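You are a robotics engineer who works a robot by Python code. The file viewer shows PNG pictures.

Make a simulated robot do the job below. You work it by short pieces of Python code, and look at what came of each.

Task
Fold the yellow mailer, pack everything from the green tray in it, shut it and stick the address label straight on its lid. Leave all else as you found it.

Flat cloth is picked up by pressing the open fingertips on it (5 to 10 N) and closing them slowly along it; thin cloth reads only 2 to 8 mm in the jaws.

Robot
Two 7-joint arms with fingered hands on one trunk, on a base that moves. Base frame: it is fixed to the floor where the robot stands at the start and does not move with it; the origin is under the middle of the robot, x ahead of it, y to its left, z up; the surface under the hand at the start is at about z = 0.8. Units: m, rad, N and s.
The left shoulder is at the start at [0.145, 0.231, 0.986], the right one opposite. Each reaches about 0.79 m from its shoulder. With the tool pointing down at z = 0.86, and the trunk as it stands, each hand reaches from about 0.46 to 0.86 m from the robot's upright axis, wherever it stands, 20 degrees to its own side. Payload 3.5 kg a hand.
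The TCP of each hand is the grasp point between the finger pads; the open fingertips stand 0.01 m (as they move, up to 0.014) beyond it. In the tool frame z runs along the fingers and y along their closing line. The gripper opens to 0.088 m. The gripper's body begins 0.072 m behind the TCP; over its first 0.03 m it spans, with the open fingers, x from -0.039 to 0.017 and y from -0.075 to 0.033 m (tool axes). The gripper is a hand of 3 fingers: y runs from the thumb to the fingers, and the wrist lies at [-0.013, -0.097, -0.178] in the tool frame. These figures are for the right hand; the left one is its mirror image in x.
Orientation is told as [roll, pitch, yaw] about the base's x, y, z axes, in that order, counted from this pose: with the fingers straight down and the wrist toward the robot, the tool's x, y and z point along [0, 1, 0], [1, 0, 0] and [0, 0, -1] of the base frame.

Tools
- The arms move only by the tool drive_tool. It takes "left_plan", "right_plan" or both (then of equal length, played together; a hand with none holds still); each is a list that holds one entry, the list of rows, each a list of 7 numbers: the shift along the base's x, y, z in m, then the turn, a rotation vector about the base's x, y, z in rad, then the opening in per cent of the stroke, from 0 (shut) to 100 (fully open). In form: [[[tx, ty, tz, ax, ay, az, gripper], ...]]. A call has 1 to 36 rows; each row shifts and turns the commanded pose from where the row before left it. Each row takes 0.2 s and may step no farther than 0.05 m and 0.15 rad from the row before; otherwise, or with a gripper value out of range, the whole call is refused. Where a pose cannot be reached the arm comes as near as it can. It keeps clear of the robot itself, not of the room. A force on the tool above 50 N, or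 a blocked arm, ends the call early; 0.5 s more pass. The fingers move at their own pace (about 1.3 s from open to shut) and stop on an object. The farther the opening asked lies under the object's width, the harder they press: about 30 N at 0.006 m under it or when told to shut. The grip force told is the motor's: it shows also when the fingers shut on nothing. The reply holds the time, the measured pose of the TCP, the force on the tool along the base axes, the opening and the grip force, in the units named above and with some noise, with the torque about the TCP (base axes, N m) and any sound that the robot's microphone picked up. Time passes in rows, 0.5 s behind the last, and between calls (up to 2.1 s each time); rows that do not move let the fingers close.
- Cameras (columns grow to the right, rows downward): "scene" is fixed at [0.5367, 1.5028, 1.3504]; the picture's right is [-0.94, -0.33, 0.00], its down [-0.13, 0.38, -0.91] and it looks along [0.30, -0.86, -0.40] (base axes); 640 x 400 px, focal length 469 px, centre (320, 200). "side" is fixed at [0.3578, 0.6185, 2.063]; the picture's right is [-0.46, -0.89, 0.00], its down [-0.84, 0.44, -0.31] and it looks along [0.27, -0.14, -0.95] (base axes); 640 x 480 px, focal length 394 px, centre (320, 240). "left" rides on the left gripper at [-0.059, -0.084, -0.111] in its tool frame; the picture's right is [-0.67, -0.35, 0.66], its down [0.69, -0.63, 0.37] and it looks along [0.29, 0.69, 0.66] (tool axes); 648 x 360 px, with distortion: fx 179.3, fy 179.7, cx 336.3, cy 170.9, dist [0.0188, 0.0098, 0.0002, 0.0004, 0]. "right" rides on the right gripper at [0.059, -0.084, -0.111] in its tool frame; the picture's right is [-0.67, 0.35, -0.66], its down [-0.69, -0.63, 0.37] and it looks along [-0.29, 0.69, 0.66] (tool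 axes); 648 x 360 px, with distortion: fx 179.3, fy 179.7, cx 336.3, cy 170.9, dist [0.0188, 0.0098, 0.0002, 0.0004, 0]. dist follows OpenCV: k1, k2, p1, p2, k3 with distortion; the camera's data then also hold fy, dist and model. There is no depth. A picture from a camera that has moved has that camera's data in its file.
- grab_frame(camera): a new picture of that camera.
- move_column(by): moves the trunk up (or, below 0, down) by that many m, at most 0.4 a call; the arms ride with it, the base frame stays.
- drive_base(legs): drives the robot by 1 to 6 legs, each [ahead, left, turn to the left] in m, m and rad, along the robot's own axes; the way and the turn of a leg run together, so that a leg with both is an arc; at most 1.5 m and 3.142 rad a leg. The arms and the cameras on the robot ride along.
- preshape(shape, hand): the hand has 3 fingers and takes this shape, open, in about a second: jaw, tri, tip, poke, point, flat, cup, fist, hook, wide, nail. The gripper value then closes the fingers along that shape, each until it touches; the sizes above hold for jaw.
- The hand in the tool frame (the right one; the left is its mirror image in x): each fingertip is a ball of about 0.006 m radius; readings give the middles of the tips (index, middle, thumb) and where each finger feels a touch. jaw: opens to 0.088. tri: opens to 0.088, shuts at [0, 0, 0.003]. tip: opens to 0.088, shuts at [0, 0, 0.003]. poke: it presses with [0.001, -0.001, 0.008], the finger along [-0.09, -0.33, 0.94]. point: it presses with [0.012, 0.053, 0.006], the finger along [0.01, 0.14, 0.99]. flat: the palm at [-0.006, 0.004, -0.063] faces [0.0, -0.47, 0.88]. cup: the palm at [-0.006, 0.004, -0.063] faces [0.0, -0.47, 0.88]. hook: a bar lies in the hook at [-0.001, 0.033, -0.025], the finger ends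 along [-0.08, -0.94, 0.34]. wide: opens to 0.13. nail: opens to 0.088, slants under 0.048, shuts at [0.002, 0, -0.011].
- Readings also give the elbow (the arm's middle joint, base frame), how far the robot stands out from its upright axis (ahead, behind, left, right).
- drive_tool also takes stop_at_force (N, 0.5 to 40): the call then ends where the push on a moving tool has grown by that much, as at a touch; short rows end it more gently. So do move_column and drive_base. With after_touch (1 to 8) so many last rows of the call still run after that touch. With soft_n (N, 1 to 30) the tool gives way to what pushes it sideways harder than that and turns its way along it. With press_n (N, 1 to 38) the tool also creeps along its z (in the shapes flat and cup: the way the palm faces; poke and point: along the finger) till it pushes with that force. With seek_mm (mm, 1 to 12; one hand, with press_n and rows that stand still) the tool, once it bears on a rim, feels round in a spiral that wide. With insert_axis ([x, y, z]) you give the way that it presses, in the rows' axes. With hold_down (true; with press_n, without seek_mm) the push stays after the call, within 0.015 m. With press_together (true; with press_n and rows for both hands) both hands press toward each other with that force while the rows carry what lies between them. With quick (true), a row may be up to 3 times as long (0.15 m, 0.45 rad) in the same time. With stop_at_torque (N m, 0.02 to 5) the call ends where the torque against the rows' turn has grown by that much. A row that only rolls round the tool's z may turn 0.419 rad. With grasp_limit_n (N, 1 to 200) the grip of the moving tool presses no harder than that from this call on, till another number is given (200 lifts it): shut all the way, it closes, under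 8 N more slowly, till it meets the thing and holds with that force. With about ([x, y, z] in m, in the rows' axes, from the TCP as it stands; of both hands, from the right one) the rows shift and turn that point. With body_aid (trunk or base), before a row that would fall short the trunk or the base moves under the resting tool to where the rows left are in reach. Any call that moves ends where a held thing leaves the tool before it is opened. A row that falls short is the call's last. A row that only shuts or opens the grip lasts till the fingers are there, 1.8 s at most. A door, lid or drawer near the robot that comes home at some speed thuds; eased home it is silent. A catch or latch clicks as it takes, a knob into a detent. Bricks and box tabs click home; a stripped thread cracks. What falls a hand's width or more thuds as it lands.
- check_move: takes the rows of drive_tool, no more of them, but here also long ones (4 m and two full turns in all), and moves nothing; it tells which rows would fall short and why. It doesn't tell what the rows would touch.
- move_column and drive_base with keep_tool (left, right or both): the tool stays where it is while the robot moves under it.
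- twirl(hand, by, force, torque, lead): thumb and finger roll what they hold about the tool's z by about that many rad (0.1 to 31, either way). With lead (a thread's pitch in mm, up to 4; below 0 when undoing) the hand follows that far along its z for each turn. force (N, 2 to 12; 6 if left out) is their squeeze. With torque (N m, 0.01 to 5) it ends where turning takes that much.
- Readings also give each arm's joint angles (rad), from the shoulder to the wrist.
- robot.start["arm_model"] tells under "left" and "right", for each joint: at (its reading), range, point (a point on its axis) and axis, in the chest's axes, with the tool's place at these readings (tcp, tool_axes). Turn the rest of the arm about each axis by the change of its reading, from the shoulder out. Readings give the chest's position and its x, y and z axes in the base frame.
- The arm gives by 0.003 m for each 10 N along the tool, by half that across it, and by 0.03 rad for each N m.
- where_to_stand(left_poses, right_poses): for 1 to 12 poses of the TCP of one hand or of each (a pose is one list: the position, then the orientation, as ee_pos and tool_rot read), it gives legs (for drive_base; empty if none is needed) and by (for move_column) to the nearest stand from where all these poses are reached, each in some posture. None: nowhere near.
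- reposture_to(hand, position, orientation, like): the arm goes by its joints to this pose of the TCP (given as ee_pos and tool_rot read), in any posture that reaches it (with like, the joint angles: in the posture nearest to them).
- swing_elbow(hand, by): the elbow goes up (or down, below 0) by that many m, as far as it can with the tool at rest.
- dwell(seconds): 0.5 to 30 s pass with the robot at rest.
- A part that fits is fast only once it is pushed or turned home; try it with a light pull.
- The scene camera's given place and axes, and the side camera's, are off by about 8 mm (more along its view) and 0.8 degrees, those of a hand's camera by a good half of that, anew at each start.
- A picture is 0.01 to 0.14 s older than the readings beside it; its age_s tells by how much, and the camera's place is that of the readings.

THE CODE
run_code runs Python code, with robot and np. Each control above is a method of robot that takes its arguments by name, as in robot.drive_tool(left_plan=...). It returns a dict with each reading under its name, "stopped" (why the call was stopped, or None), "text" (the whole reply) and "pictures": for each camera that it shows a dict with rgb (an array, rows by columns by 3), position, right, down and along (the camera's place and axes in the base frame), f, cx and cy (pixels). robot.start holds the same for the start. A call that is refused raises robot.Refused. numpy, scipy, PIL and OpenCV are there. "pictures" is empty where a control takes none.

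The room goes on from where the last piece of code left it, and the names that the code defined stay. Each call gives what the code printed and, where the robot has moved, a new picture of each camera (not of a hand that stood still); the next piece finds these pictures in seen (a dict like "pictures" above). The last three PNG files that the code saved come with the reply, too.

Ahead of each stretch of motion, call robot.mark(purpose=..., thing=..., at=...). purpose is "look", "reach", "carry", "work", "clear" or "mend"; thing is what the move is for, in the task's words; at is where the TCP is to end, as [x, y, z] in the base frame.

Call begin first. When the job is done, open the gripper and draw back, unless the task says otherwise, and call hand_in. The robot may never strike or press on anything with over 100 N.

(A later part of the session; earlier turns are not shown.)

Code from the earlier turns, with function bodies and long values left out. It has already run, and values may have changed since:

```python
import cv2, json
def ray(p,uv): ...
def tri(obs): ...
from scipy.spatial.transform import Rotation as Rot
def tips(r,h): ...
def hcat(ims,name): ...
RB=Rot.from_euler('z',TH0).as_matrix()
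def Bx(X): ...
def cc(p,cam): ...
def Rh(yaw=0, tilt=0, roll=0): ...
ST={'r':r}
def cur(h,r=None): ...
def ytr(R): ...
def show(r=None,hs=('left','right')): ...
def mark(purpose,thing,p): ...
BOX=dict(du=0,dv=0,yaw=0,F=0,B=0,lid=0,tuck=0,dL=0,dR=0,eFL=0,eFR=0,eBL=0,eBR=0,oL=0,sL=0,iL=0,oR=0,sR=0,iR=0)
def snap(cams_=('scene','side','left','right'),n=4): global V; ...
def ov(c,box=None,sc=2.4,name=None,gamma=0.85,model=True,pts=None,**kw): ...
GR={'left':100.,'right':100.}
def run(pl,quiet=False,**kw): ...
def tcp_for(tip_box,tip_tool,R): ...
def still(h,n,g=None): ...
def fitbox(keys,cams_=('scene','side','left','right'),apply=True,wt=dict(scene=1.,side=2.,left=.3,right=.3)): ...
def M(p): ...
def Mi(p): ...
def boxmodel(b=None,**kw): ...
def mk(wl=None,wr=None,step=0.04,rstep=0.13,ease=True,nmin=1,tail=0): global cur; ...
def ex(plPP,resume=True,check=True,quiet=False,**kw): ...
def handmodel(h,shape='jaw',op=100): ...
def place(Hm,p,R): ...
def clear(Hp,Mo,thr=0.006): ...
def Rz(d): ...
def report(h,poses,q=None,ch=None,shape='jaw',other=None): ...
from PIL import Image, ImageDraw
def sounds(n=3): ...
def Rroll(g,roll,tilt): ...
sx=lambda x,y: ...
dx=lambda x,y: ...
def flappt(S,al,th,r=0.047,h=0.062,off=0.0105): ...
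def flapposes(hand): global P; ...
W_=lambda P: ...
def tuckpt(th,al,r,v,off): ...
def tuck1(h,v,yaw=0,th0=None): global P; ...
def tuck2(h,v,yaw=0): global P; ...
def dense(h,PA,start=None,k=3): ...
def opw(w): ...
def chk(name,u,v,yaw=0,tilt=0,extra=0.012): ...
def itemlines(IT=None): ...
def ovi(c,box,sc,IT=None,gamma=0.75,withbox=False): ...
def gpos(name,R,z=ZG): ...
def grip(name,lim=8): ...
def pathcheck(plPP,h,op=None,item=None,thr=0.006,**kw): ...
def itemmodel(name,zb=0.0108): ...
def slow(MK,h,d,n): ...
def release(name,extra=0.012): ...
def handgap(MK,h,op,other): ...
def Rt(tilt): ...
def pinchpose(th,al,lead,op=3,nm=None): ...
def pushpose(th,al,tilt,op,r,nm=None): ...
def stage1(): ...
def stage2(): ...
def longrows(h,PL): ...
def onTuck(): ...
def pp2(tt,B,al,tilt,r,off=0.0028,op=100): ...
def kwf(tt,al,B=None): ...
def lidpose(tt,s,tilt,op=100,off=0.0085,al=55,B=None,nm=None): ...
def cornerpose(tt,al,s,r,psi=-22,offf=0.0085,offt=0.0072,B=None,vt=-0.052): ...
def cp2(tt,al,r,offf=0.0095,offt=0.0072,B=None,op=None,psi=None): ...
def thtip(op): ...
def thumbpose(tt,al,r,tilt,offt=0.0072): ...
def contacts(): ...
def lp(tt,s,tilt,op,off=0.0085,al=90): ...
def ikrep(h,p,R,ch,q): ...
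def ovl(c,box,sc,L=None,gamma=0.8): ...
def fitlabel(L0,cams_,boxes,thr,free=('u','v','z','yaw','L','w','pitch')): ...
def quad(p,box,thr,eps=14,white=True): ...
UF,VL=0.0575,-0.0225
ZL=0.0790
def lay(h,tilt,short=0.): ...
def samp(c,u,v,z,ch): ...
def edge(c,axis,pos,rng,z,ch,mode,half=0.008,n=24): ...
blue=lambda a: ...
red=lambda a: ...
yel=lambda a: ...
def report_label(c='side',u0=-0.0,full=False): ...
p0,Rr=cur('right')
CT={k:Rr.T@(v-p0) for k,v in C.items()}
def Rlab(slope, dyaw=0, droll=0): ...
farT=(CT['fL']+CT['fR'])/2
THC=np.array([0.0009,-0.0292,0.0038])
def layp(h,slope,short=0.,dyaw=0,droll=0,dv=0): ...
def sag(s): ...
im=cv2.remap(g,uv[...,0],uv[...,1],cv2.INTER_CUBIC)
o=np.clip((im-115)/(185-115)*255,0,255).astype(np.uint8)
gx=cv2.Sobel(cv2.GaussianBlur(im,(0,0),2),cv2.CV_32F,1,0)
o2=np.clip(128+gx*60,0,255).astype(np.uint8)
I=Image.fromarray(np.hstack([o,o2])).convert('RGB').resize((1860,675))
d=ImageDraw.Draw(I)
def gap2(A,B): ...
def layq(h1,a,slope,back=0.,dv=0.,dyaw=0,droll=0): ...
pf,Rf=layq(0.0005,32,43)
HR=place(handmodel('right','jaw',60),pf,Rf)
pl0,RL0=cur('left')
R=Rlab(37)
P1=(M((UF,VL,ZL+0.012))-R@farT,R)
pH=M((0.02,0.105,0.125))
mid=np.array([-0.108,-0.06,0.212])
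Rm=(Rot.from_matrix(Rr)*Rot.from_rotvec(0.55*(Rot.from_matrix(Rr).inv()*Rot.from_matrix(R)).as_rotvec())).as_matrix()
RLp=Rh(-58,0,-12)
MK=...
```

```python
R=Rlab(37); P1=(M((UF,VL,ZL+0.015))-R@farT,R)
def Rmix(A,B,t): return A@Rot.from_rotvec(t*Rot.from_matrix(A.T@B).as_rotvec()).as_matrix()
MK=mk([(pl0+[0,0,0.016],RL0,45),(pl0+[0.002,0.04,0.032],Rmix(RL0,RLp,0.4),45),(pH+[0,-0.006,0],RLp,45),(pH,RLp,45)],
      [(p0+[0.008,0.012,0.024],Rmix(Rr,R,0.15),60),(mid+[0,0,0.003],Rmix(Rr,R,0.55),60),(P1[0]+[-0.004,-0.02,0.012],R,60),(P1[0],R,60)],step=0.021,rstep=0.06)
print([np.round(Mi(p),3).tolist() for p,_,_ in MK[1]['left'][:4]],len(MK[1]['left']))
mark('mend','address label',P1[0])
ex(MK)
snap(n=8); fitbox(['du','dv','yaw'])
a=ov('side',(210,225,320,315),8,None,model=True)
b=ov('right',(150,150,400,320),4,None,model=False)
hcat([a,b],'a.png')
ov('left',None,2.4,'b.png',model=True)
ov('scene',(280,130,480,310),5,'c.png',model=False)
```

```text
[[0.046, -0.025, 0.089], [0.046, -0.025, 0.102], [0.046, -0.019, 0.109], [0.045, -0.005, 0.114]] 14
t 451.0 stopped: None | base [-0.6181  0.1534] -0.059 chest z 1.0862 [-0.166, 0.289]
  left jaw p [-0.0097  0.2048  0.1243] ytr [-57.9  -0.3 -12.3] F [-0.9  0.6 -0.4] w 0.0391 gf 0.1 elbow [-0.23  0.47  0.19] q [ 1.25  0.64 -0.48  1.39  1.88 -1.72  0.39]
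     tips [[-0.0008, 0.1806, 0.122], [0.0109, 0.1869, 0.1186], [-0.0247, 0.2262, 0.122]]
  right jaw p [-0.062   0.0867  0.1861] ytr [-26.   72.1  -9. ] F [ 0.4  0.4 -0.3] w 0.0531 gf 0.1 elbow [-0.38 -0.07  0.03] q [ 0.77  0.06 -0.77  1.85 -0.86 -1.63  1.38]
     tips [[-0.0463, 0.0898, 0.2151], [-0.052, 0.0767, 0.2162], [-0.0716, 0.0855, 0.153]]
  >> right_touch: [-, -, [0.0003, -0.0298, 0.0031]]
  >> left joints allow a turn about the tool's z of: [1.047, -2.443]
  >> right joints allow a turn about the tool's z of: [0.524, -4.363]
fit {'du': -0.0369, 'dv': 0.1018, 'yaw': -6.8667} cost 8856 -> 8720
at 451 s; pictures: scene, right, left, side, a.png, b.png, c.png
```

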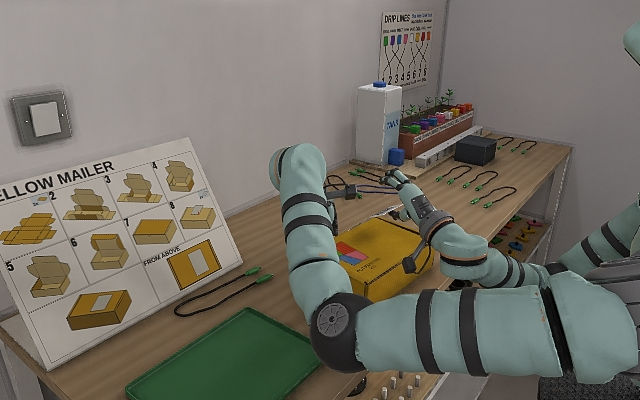

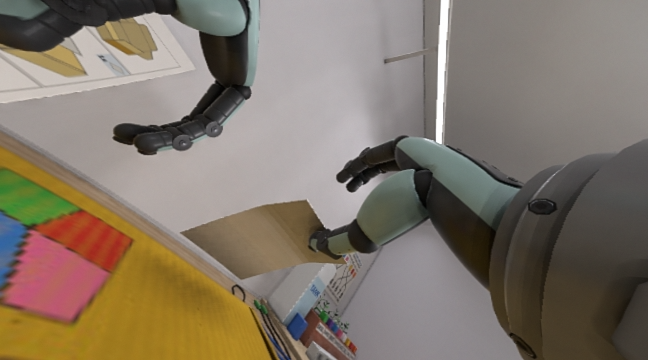

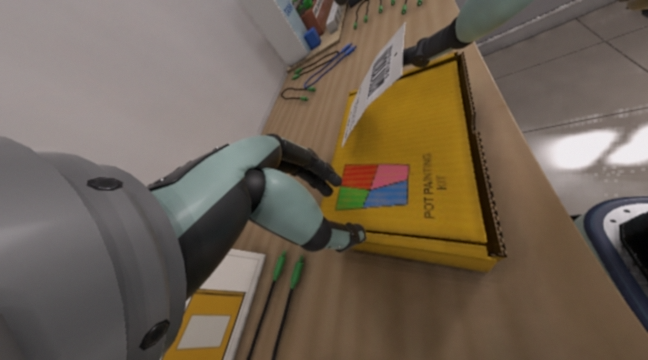

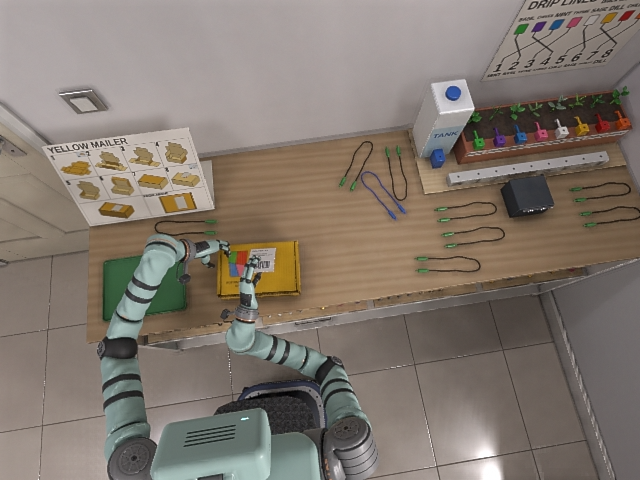

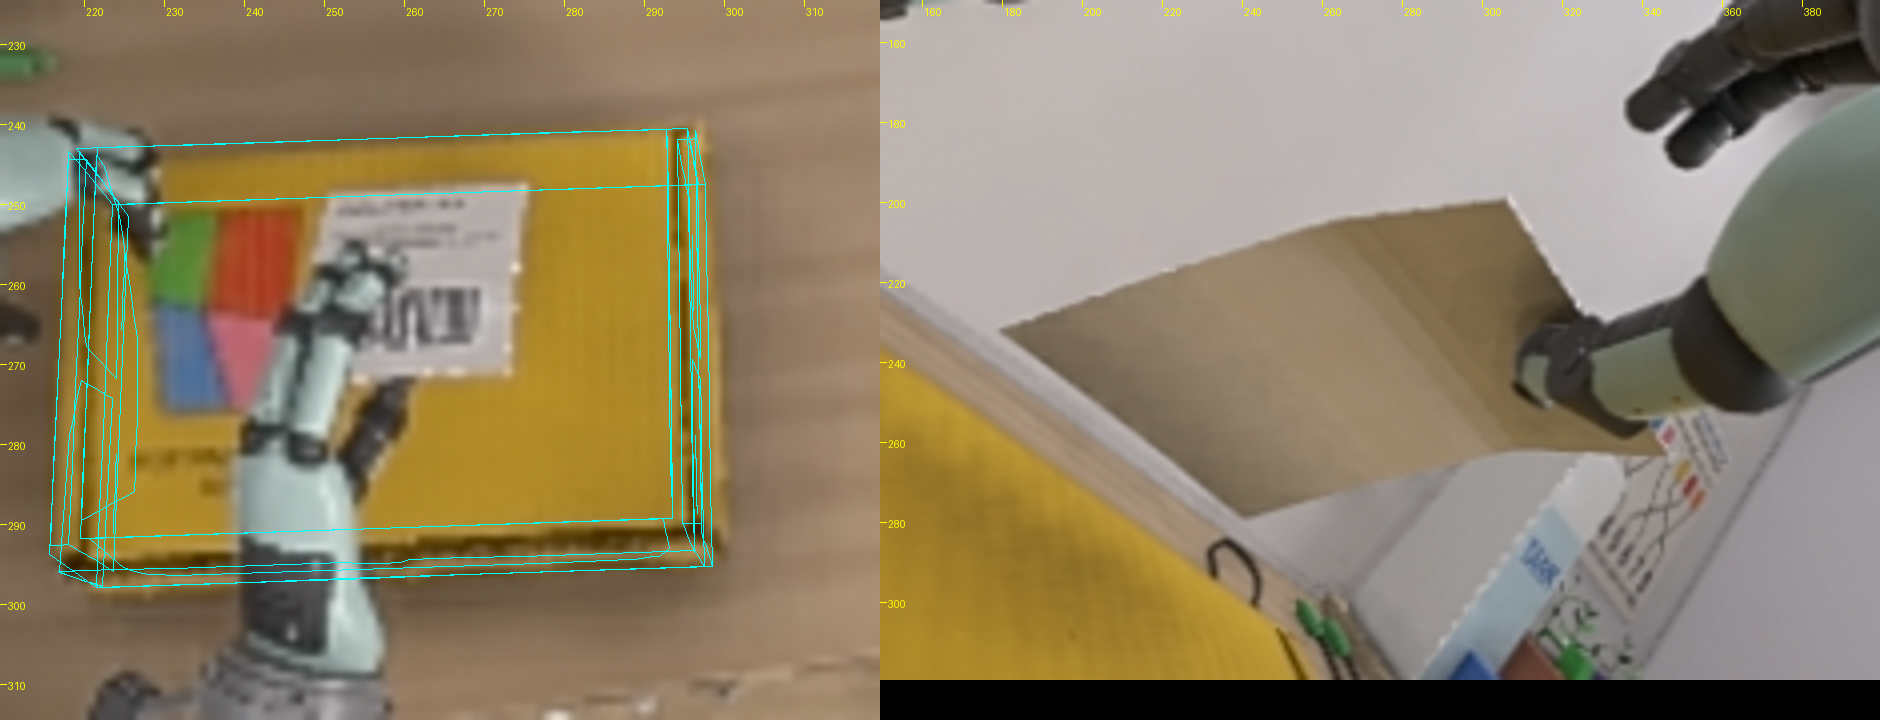

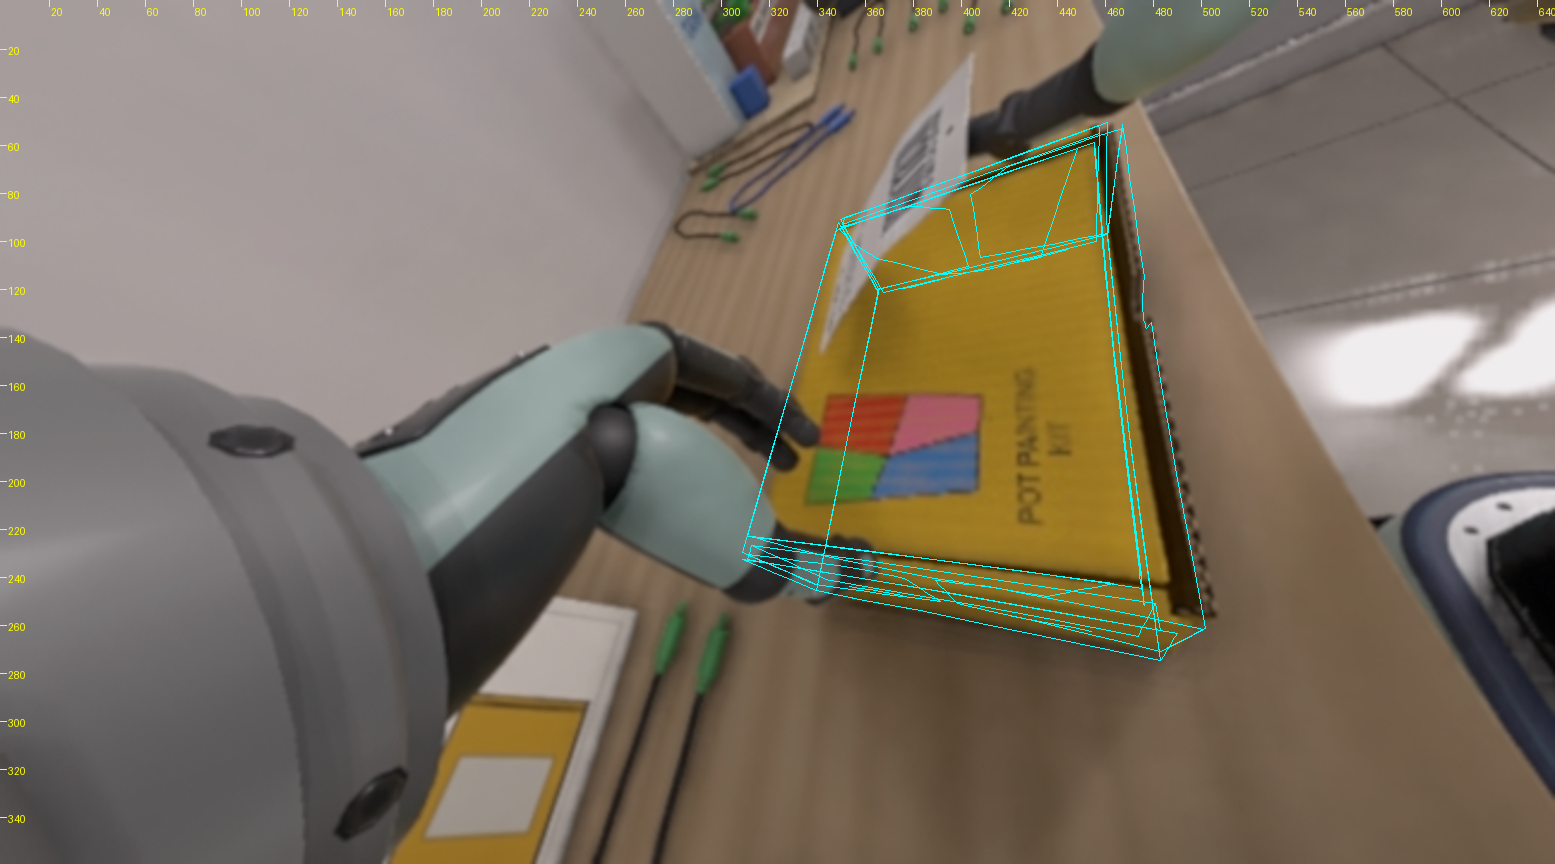

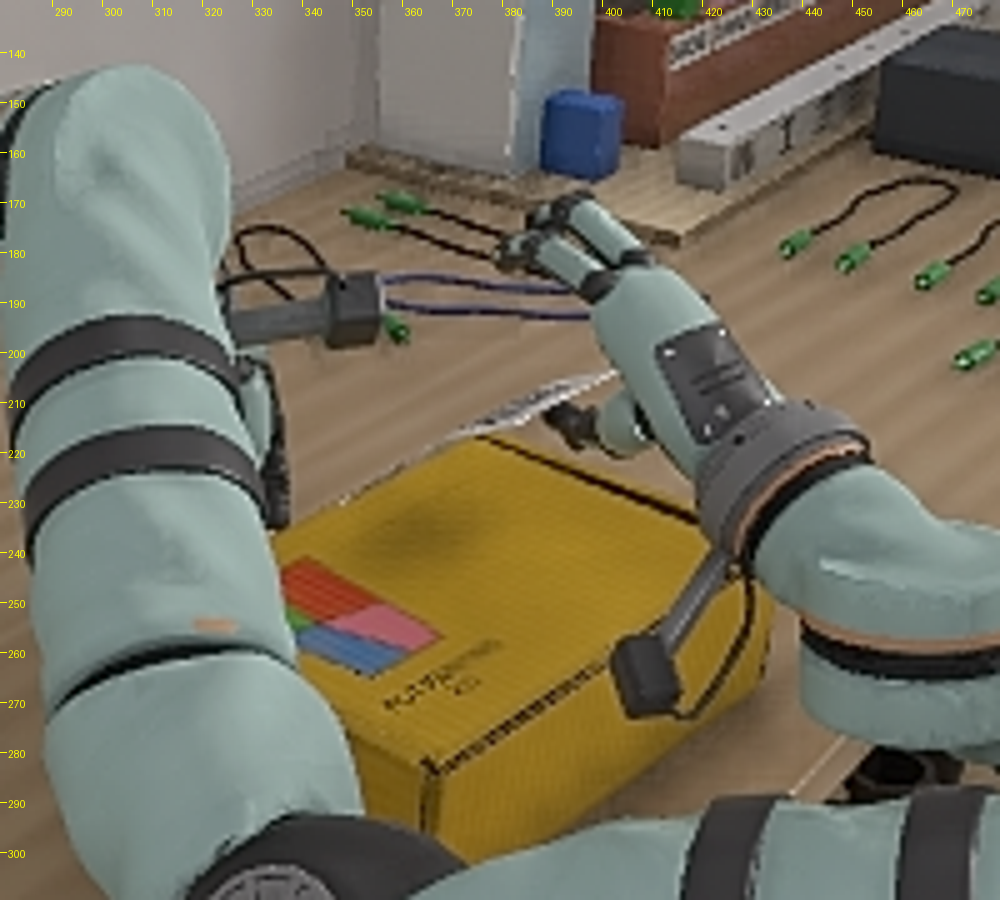

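```python
BOX.update(du=-0.0394,dv=0.1012,yaw=-5.8)
snap(n=16)
for c in ('side','left','scene'):
    print(c,'gapL',edge(c,'u',0.1125,(-0.06,0.03),0.0785,red,'dark',0.007),'gapR',edge(c,'u',-0.1135,(-0.06,0.065 if c!='left' else 0.0),0.0785,red,'dark',0.007),'back',edge(c,'v',0.081,(-0.10,0.08),0.0785,blue,'step'),'front',edge(c,'v',-0.076,(-0.10,0.10),0.0785,red,'step',0.005))
pr,ps,pl_,pc=[cc(V[c],c) for c in ('right','side','left','scene')]
a=ov('side',(240,240,285,280),18,None,model=False)
b=ov('left',(330,10,420,160),6,None,model=False)
hcat([a,b],'a.png')
ov('right',(170,185,360,290),9,'b.png',model=False)
```

```text
side gapL (0.98, 0.1119) gapR (0.72, -0.1162) back (-0.25, 0.081) front (0.45, -0.0772)
left gapL (0.66, 0.1135) gapR (3.15, -0.1099) back (-0.14, 0.0787) front (0.63, -0.0754)
scene gapL (-7.25, 0.1113) gapR (-0.36, -0.1102) back (-0.38, 0.0789) front (0.96, -0.0782)
at 451 s; pictures: a.png, b.png
```

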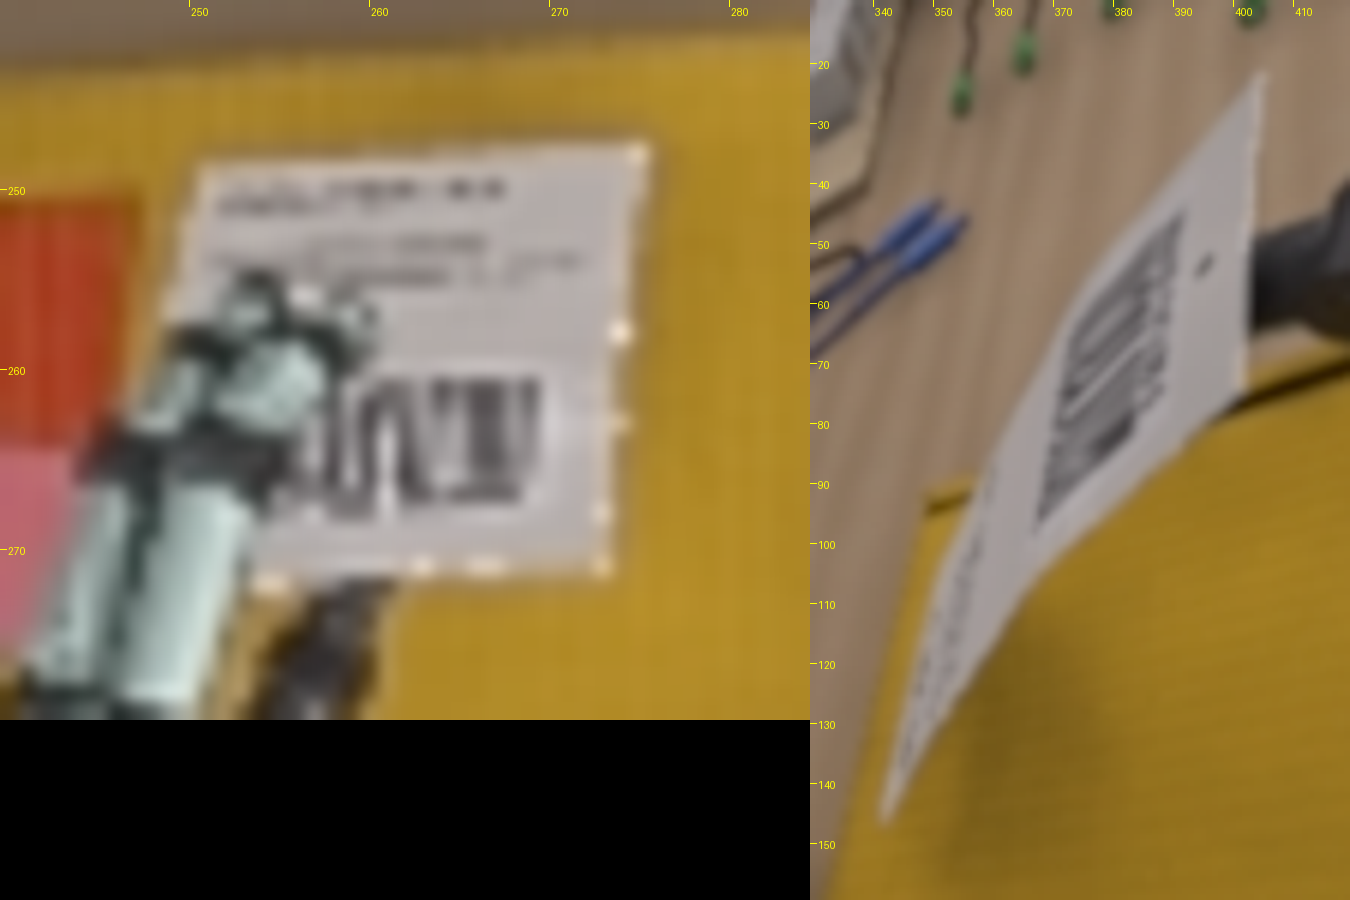

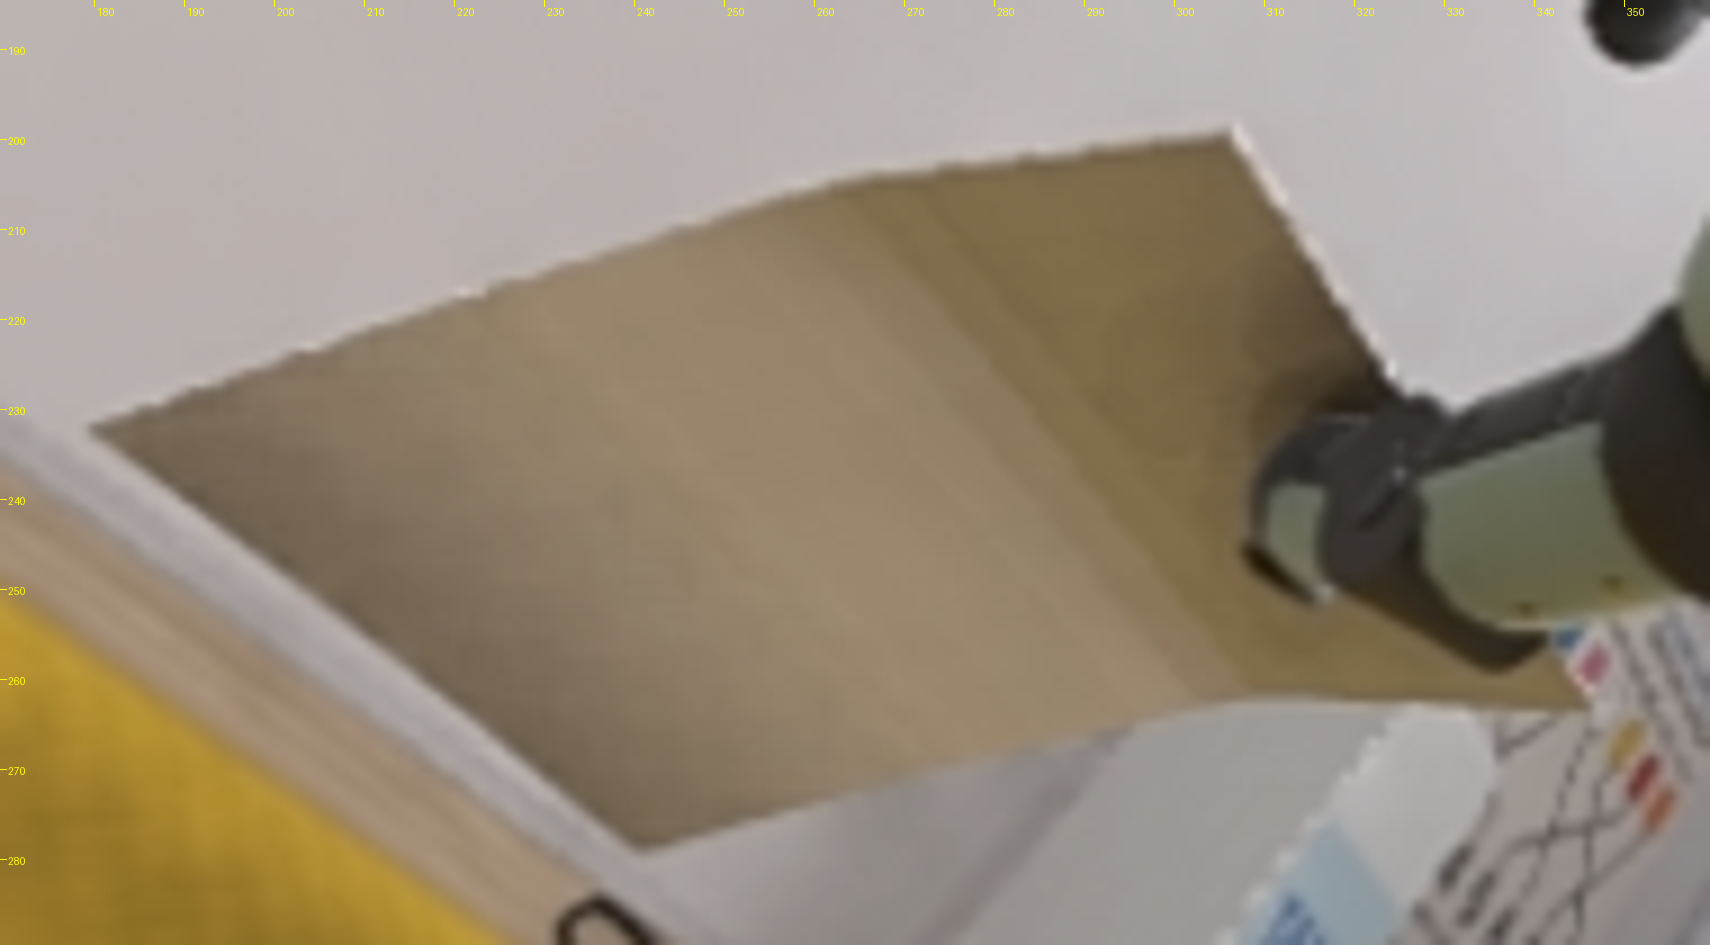

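```python
BOX.update(du=-0.0398,dv=0.1005,yaw=-5.4)
obs={'fL':[(pr,(178.8,232.1)),(ps,(250.6,248.3)),(pl_,(341.5,147.5))],'fR':[(pr,(240.7,279.4)),(ps,(275.5,247.4))],'nR':[(pr,(346.5,263.5)),(ps,(273.3,271.4)),(pl_,(405.3,20.5))],'nL':[(pr,(306.7,198.7)),(pl_,(402,75))],'hL':[(pr,(262,204.3)),(pl_,(368,105))],'hR':[(pr,(306,261.6)),(pl_,(375,57))]}
C={}
for k,o in obs.items():
    X,e=tri(o); C[k]=Bx(X); print(k,Mi(C[k]).round(4),np.round(e,4), Mi(Bx(tri(o[:2])[0])).round(4))
# far edge direction in side cam at its own height
zf=(C['fL'][2]+C['fR'][2])/2
print('far edge side',edge('side','v',Mi(C['fL'])[0],(-0.054,0.008),zf,blue,'step',0.006))
zn=(C['nL'][2]+C['nR'][2])/2
print('near edge side',edge('side','v',Mi(C['nR'])[0],(-0.056,-0.028),zn,blue,'step',0.006))
# roll from right cam: far edge ray plane against the lid
for uvs in [((178.8,232.1),(240.7,279.4)),((306.7,198.7),(346.5,263.5))]:
    n_=np.cross(ray(pr,uvs[0]),ray(pr,uvs[1]))@RB; n_=Rz(-BOX['yaw'])@n_/np.linalg.norm(n_); print('plane normal',n_)
p,Rq=cur('right'); print('contact',Mi(p+Rq@THC),'thumb',Mi(Bx(tips(ST['r'],'right'))[2]))
```

```text
fL [0.0567 0.0173 0.0933] [0.0006 0.0013 0.0014] [0.0576 0.0172 0.0937]
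fR [ 0.0552 -0.0593  0.0953] [0.0005 0.0005] [ 0.0552 -0.0593  0.0953]
nR [-0.0353 -0.0572  0.1629] [0.0013 0.0009 0.0016] [-0.0359 -0.0576  0.1641]
nL [-0.0357  0.0203  0.1624] [0.0015 0.0015] [-0.0357  0.0203  0.1624]
hL [-0.0022  0.0197  0.1452] [0.0007 0.0007] [-0.0022  0.0197  0.1452]
hR [ 0.     -0.056   0.1447] [0.0006 0.0006] [ 0.     -0.056   0.1447]
far edge side (0.55, 0.0559)
near edge side (-1.82, -0.0353)
plane normal [-0.1906 -0.0137 -0.9816]
plane normal [ 0.3503 -0.0054 -0.9366]
contact [-0.0271 -0.0174  0.1574] thumb [-0.0303 -0.0179  0.153 ]
at 451 s; pictures: none, as the robot has not moved
```

```python
pc0,Rc=cur('right'); THC=Rc.T@(M((-0.0271,-0.0174,0.1574))-pc0)
Rb=Rz(BOX['yaw'])
def layq(h1,a,back=0.):
    R=Rb@Rz(0.4)@Rot.from_euler('x',0.5,degrees=True).as_matrix()@Rot.from_euler('y',a-27,degrees=True).as_matrix()@Rb.T@Rc
    run_=np.sqrt(0.0763**2-h1**2)+0.0289*np.cos(np.radians(a))
    c=M((UF-run_-back,VL+0.0032,ZL+h1+0.0289*np.sin(np.radians(a)))); return (c-R@THC,R,60)
t_=layq(0.051,27)
wr=[(t_[0]+[0,0,0.006],t_[1],60),t_,layq(0.036,28,-0.001),layq(0.02,30,-0.001),layq(0.008,32,-0.0003),layq(0.0005,33)]
MK=mk(None,wr,step=0.008,rstep=0.05)
for p,Rq,g in MK[1]['right']:
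    print(Mi(p+Rq@THC).round(4),ytr(Rq).round(1),clear(place(handmodel('right','jaw',60),p,Rq),boxmodel(),0.008))
mark('carry','address label',wr[-1][0])
ex(MK,stop_at_force=5)
snap(n=12)
a=ov('side',(210,225,320,315),8,None,model=False)
b=ov('right',(150,150,400,320),4,None,model=False)
hcat([a,b],'a.png')
LT=np.array([M(p) for p in [[UF,VL+0.038,ZL],[UF,VL-0.038,ZL],[UF-0.1145,VL-0.038,ZL],[UF-0.1145,VL+0.038,ZL]]])
hcat([ovl('left',(320,30,520,270),4,LT),ovl('scene',(320,180,440,300),8,LT)],'b.png')
report_label('side',0.0); report_label('left',-0.01)
```

```text
[-0.0254 -0.0184  0.1534] [-25.8  72.1  -8.8] {}
[-0.025  -0.0193  0.1463] [-25.6  72.   -8.5] {}
[-0.0261 -0.0193  0.1395] [-25.6  71.7  -8.6] {}
[-0.0309 -0.0193  0.1334] [-25.5  71.3  -8.8] {}
[-0.035  -0.0193  0.1271] [-25.4  70.8  -8.9] {}
[-0.038  -0.0193  0.1203] [-25.3  70.   -9.3] {}
[-0.0402 -0.0193  0.1133] [-25.1  69.1  -9.6] {}
[-0.042  -0.0193  0.1063] [-24.9  67.9 -10. ] {}
[-0.0428 -0.0193  0.0992] [-24.7  66.8 -10.4] {}
[-0.043  -0.0193  0.0952] [-24.6  66.2 -10.6] {}
t 454.5 stopped: None | base [-0.6181  0.1534] -0.059 chest z 1.0863 [-0.166, 0.289]
  right jaw p [-0.0736  0.0868  0.123 ] ytr [-24.8  66.3 -10.5] F [-0.4 -0.3 -0.2] w 0.0532 gf 0.1 elbow [-0.41 -0.07  0.01] q [ 0.65  0.06 -0.81  1.83 -0.86 -1.63  1.44]
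     tips [[-0.0551, 0.0895, 0.1503], [-0.0606, 0.0764, 0.1517], [-0.0866, 0.0862, 0.091]]
  >> right_touch: [-, -, [-0.0003, -0.0292, 0.0028]]
  >> right joints allow a turn about the tool's z of: [0.524, -4.712]
side lid gap left (0.27, 0.113) right (0.37, -0.1155) back (0.21, 0.0813) front (-0.09, -0.0759)
side label left (-0.53, 0.0146) right (-1.62, -0.0624) far (-1.14, 0.059) 
left lid gap left (-0.66, 0.1139) right (-1.04, -0.1086) back (-0.05, 0.0784) front (0.19, -0.0756)
left label left (2.32, 0.0166) right (4.5, -0.0596) far (-0.92, 0.058)
at 454 s; pictures: scene, right, side, a.png, b.png
```

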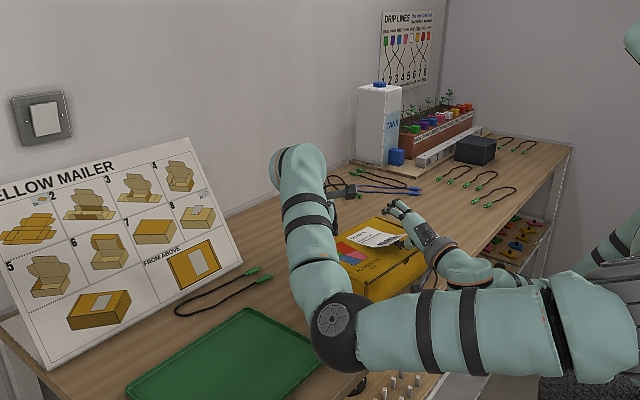

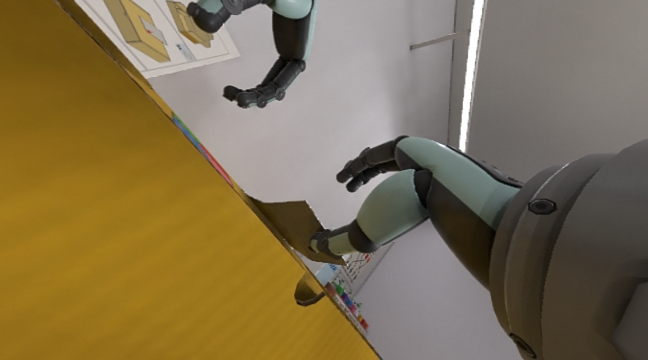

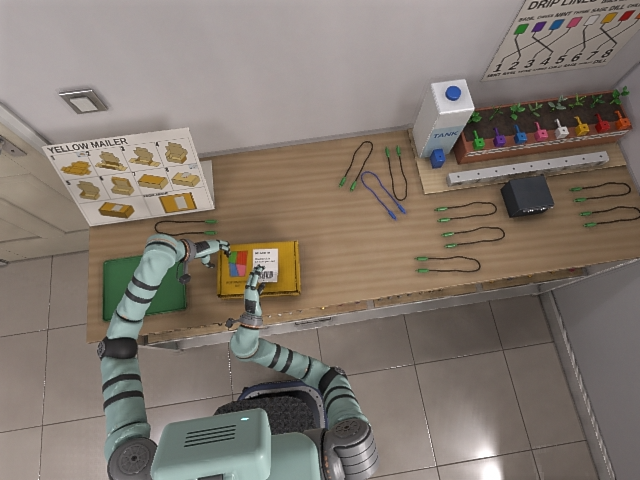

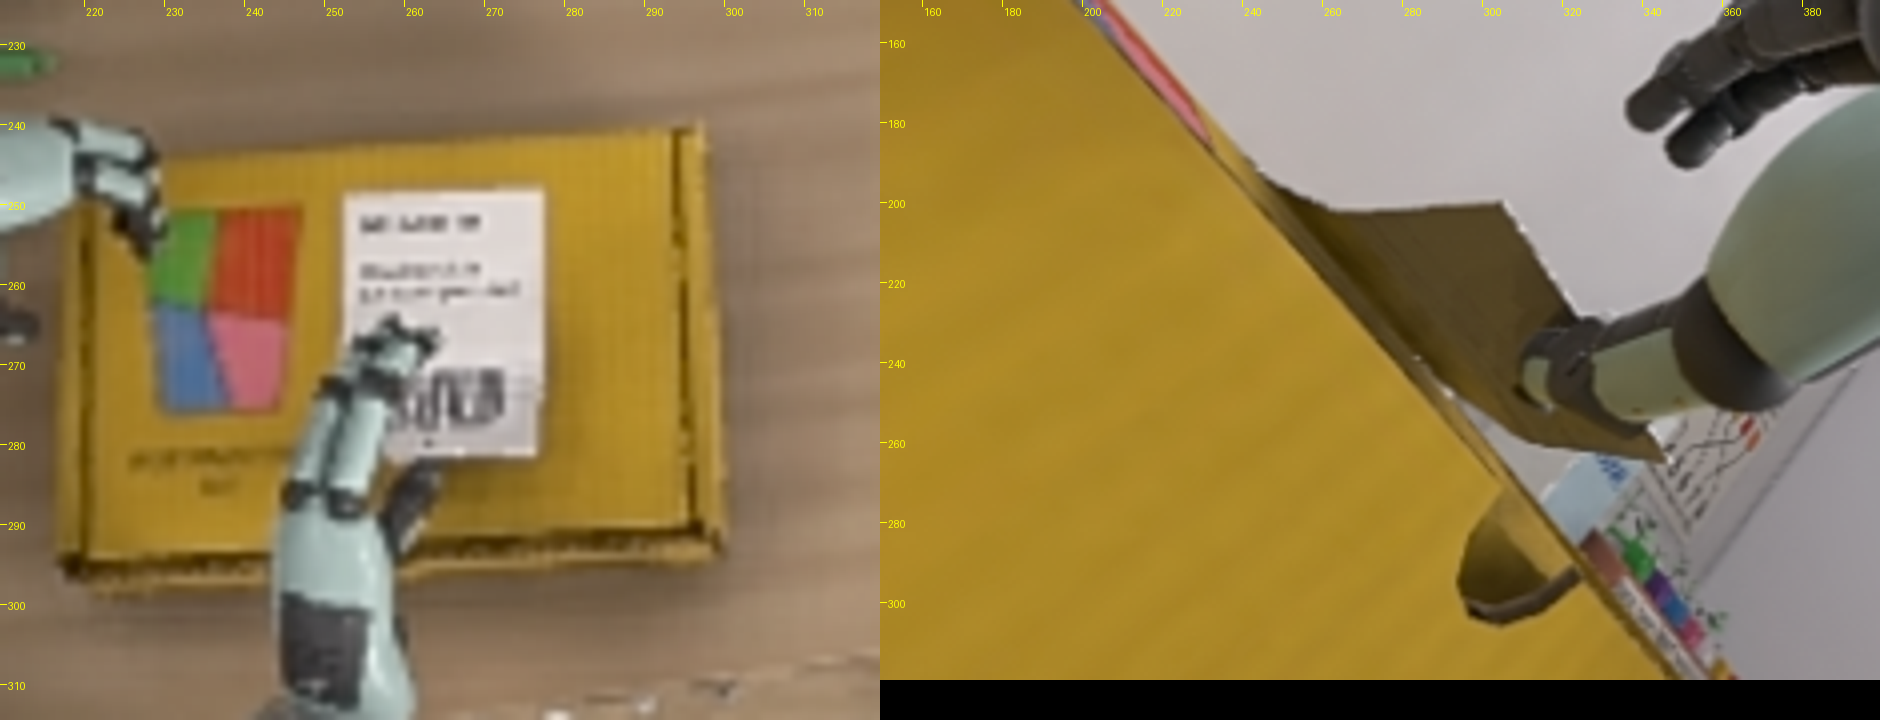

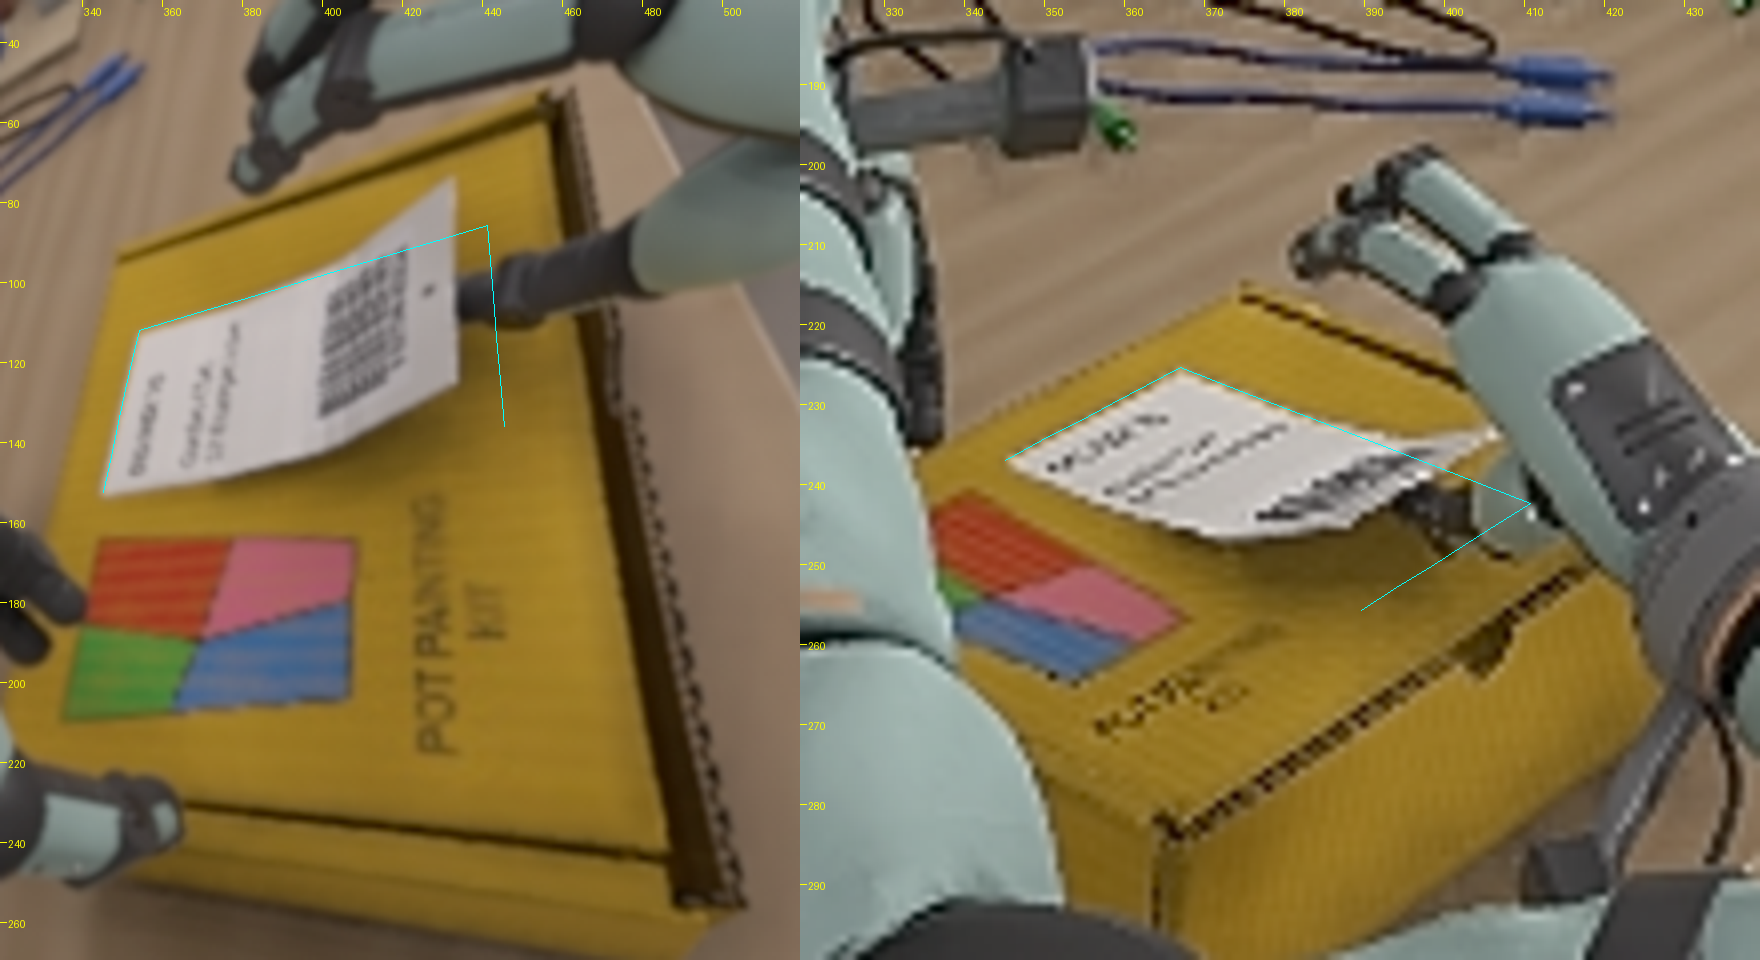

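```python
FTL=np.array(ST['r']['left_fingertips']); print(FTL)
HR=place(handmodel('right','jaw',60),*cur('right'))
for yaw,tilt,roll,ut,vt in [(-58,4,-12,0.0,0.002),(-58,3.5,-12,-0.003,0.002),(-58,3.5,-14,-0.003,0.004),(-54,3.5,-14,-0.003,0.004)]:
    RL=Rh(yaw,tilt,roll); pL=tcp_for(M((ut,vt,ZL+0.0065)),FTL[2],RL)
    print(yaw,tilt,roll,'gap',gap2(place(handmodel('left','jaw',45),pL,RL),HR),[Mi(pL+RL@t).round(4).tolist() for t in FTL])
RL=Rh(-56,3.8,-14); pL=tcp_for(M((-0.002,0.003,ZL+0.0065)),FTL[2],RL)
MK=mk([(pL+[0.008,0.03,0.032],RL,45),(pL+[0.001,0.002,0.016],RL,45),(pL+[0,0,0.004],RL,45)],None,step=0.028,rstep=0.08)
print([Mi(p).round(3).tolist() for p,_,_ in MK[1]['left']]); print([gap2(place(handmodel('left','jaw',45),p,R),HR) for p,R,_ in MK[1]['left']])
print(robot.check_move(left_plan=[MK[0]['left']])['text'][:200])
```

```text
[[-0.0047  0.0253  0.0032]
 [ 0.009   0.0261  0.0037]
 [-0.0008 -0.0261  0.0027]]
-58 4 -12 gap 13 [[0.0286, -0.0407, 0.0893], [0.0397, -0.0333, 0.086], [0.0, 0.002, 0.0855]]
-58 3.5 -12 gap 11 [[0.0256, -0.0408, 0.0889], [0.0367, -0.0333, 0.0856], [-0.003, 0.002, 0.0855]]
-58 3.5 -14 gap 15 [[0.0257, -0.0387, 0.089], [0.0367, -0.0313, 0.0853], [-0.003, 0.004, 0.0855]]
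-54 3.5 -14 gap 15 [[0.0286, -0.0366, 0.089], [0.039, -0.0285, 0.0853], [-0.003, 0.004, 0.0855]]
[[0.022, 0.09, 0.125], [0.023, 0.062, 0.124], [0.022, 0.036, 0.123], [0.021, 0.011, 0.121], [0.017, -0.013, 0.107], [0.016, -0.016, 0.094]]
[78, 60, 47, 38, 17, 15]
every row is in reach
left fingertips at the last pose, as now bent (base frame): [[0.719, 0.609, 0.894], [0.732, 0.612, 0.89], [0.709, 0.66, 0.889]]
at 454 s; pictures: scene, side
```

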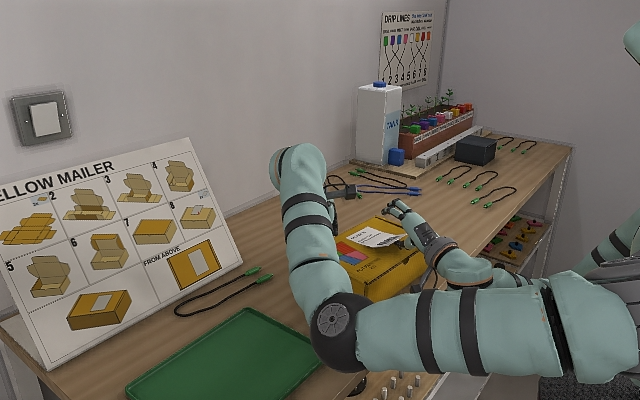

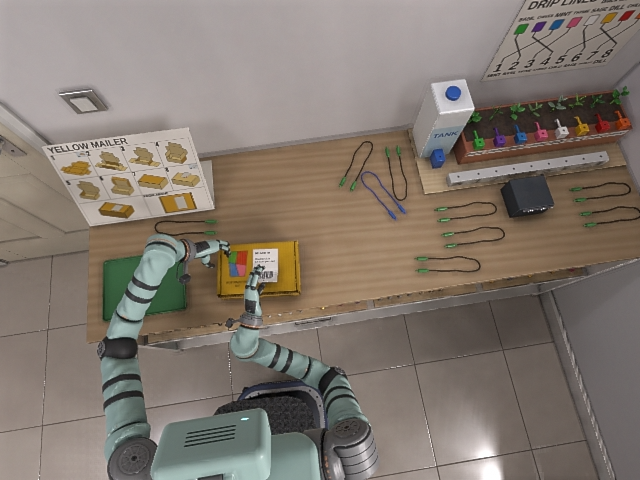

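```python
mark('work','address label',pL)
ex(MK,quiet=True)
r=run(still('left',8),press_n=18,insert_axis=[0,0,-1],hold_down=True,quiet=True)
show(); print(r.get('left_mean force'))
snap(n=8)
a=ov('side',(210,225,320,315),8,None,model=False)
b=ov('right',(150,130,400,320),4,None,model=False)
hcat([a,b],'a.png')
hcat([ovl('left',(280,80,560,340),3.6,LT),ovl('scene',(320,180,440,300),8,LT)],'b.png')
```

```text
t 457.8 stopped: None | base [-0.6181  0.1534] -0.059 chest z 1.085 [-0.166, 0.289]
  left jaw p [-0.0251  0.082   0.0863] ytr [-56.2   3.7 -13.7] F [ 0.2  1.9 20.9] w 0.0401 gf 0.1 elbow [-0.23  0.4   0.16] q [ 1.26  0.38 -0.57  1.32  1.57 -1.5   0.44]
     tips [[-0.0151, 0.0581, 0.0859], [-0.0038, 0.0658, 0.0826], [-0.041, 0.1031, 0.0812]]
  right jaw p [-0.0762  0.0867  0.1231] ytr [-24.8  66.4 -10.4] F [ 0.9 -0.  -0.3] w 0.0523 gf 0.0 elbow [-0.41 -0.07  0.01] q [ 0.65  0.06 -0.81  1.83 -0.86 -1.63  1.44]
     tips [[-0.0577, 0.0893, 0.1504], [-0.0633, 0.0762, 0.1518], [-0.0887, 0.0861, 0.0926]]
  >> left_mean force: [-0.06, 0.31, 13.15]
  >> left_still pressing with: 18
  >> left_touch: [-, [0.0126, 0.0238, 0.0099], [0.0034, -0.0284, 0.0085]]
  >> right_mean force: [0.63, -0.43, -0.76]
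  >> left joints allow a turn about the tool's z of: [0.873, -2.269]
[-0.06, 0.31, 13.15]
at 458 s; pictures: scene, left, side, a.png, b.png
```

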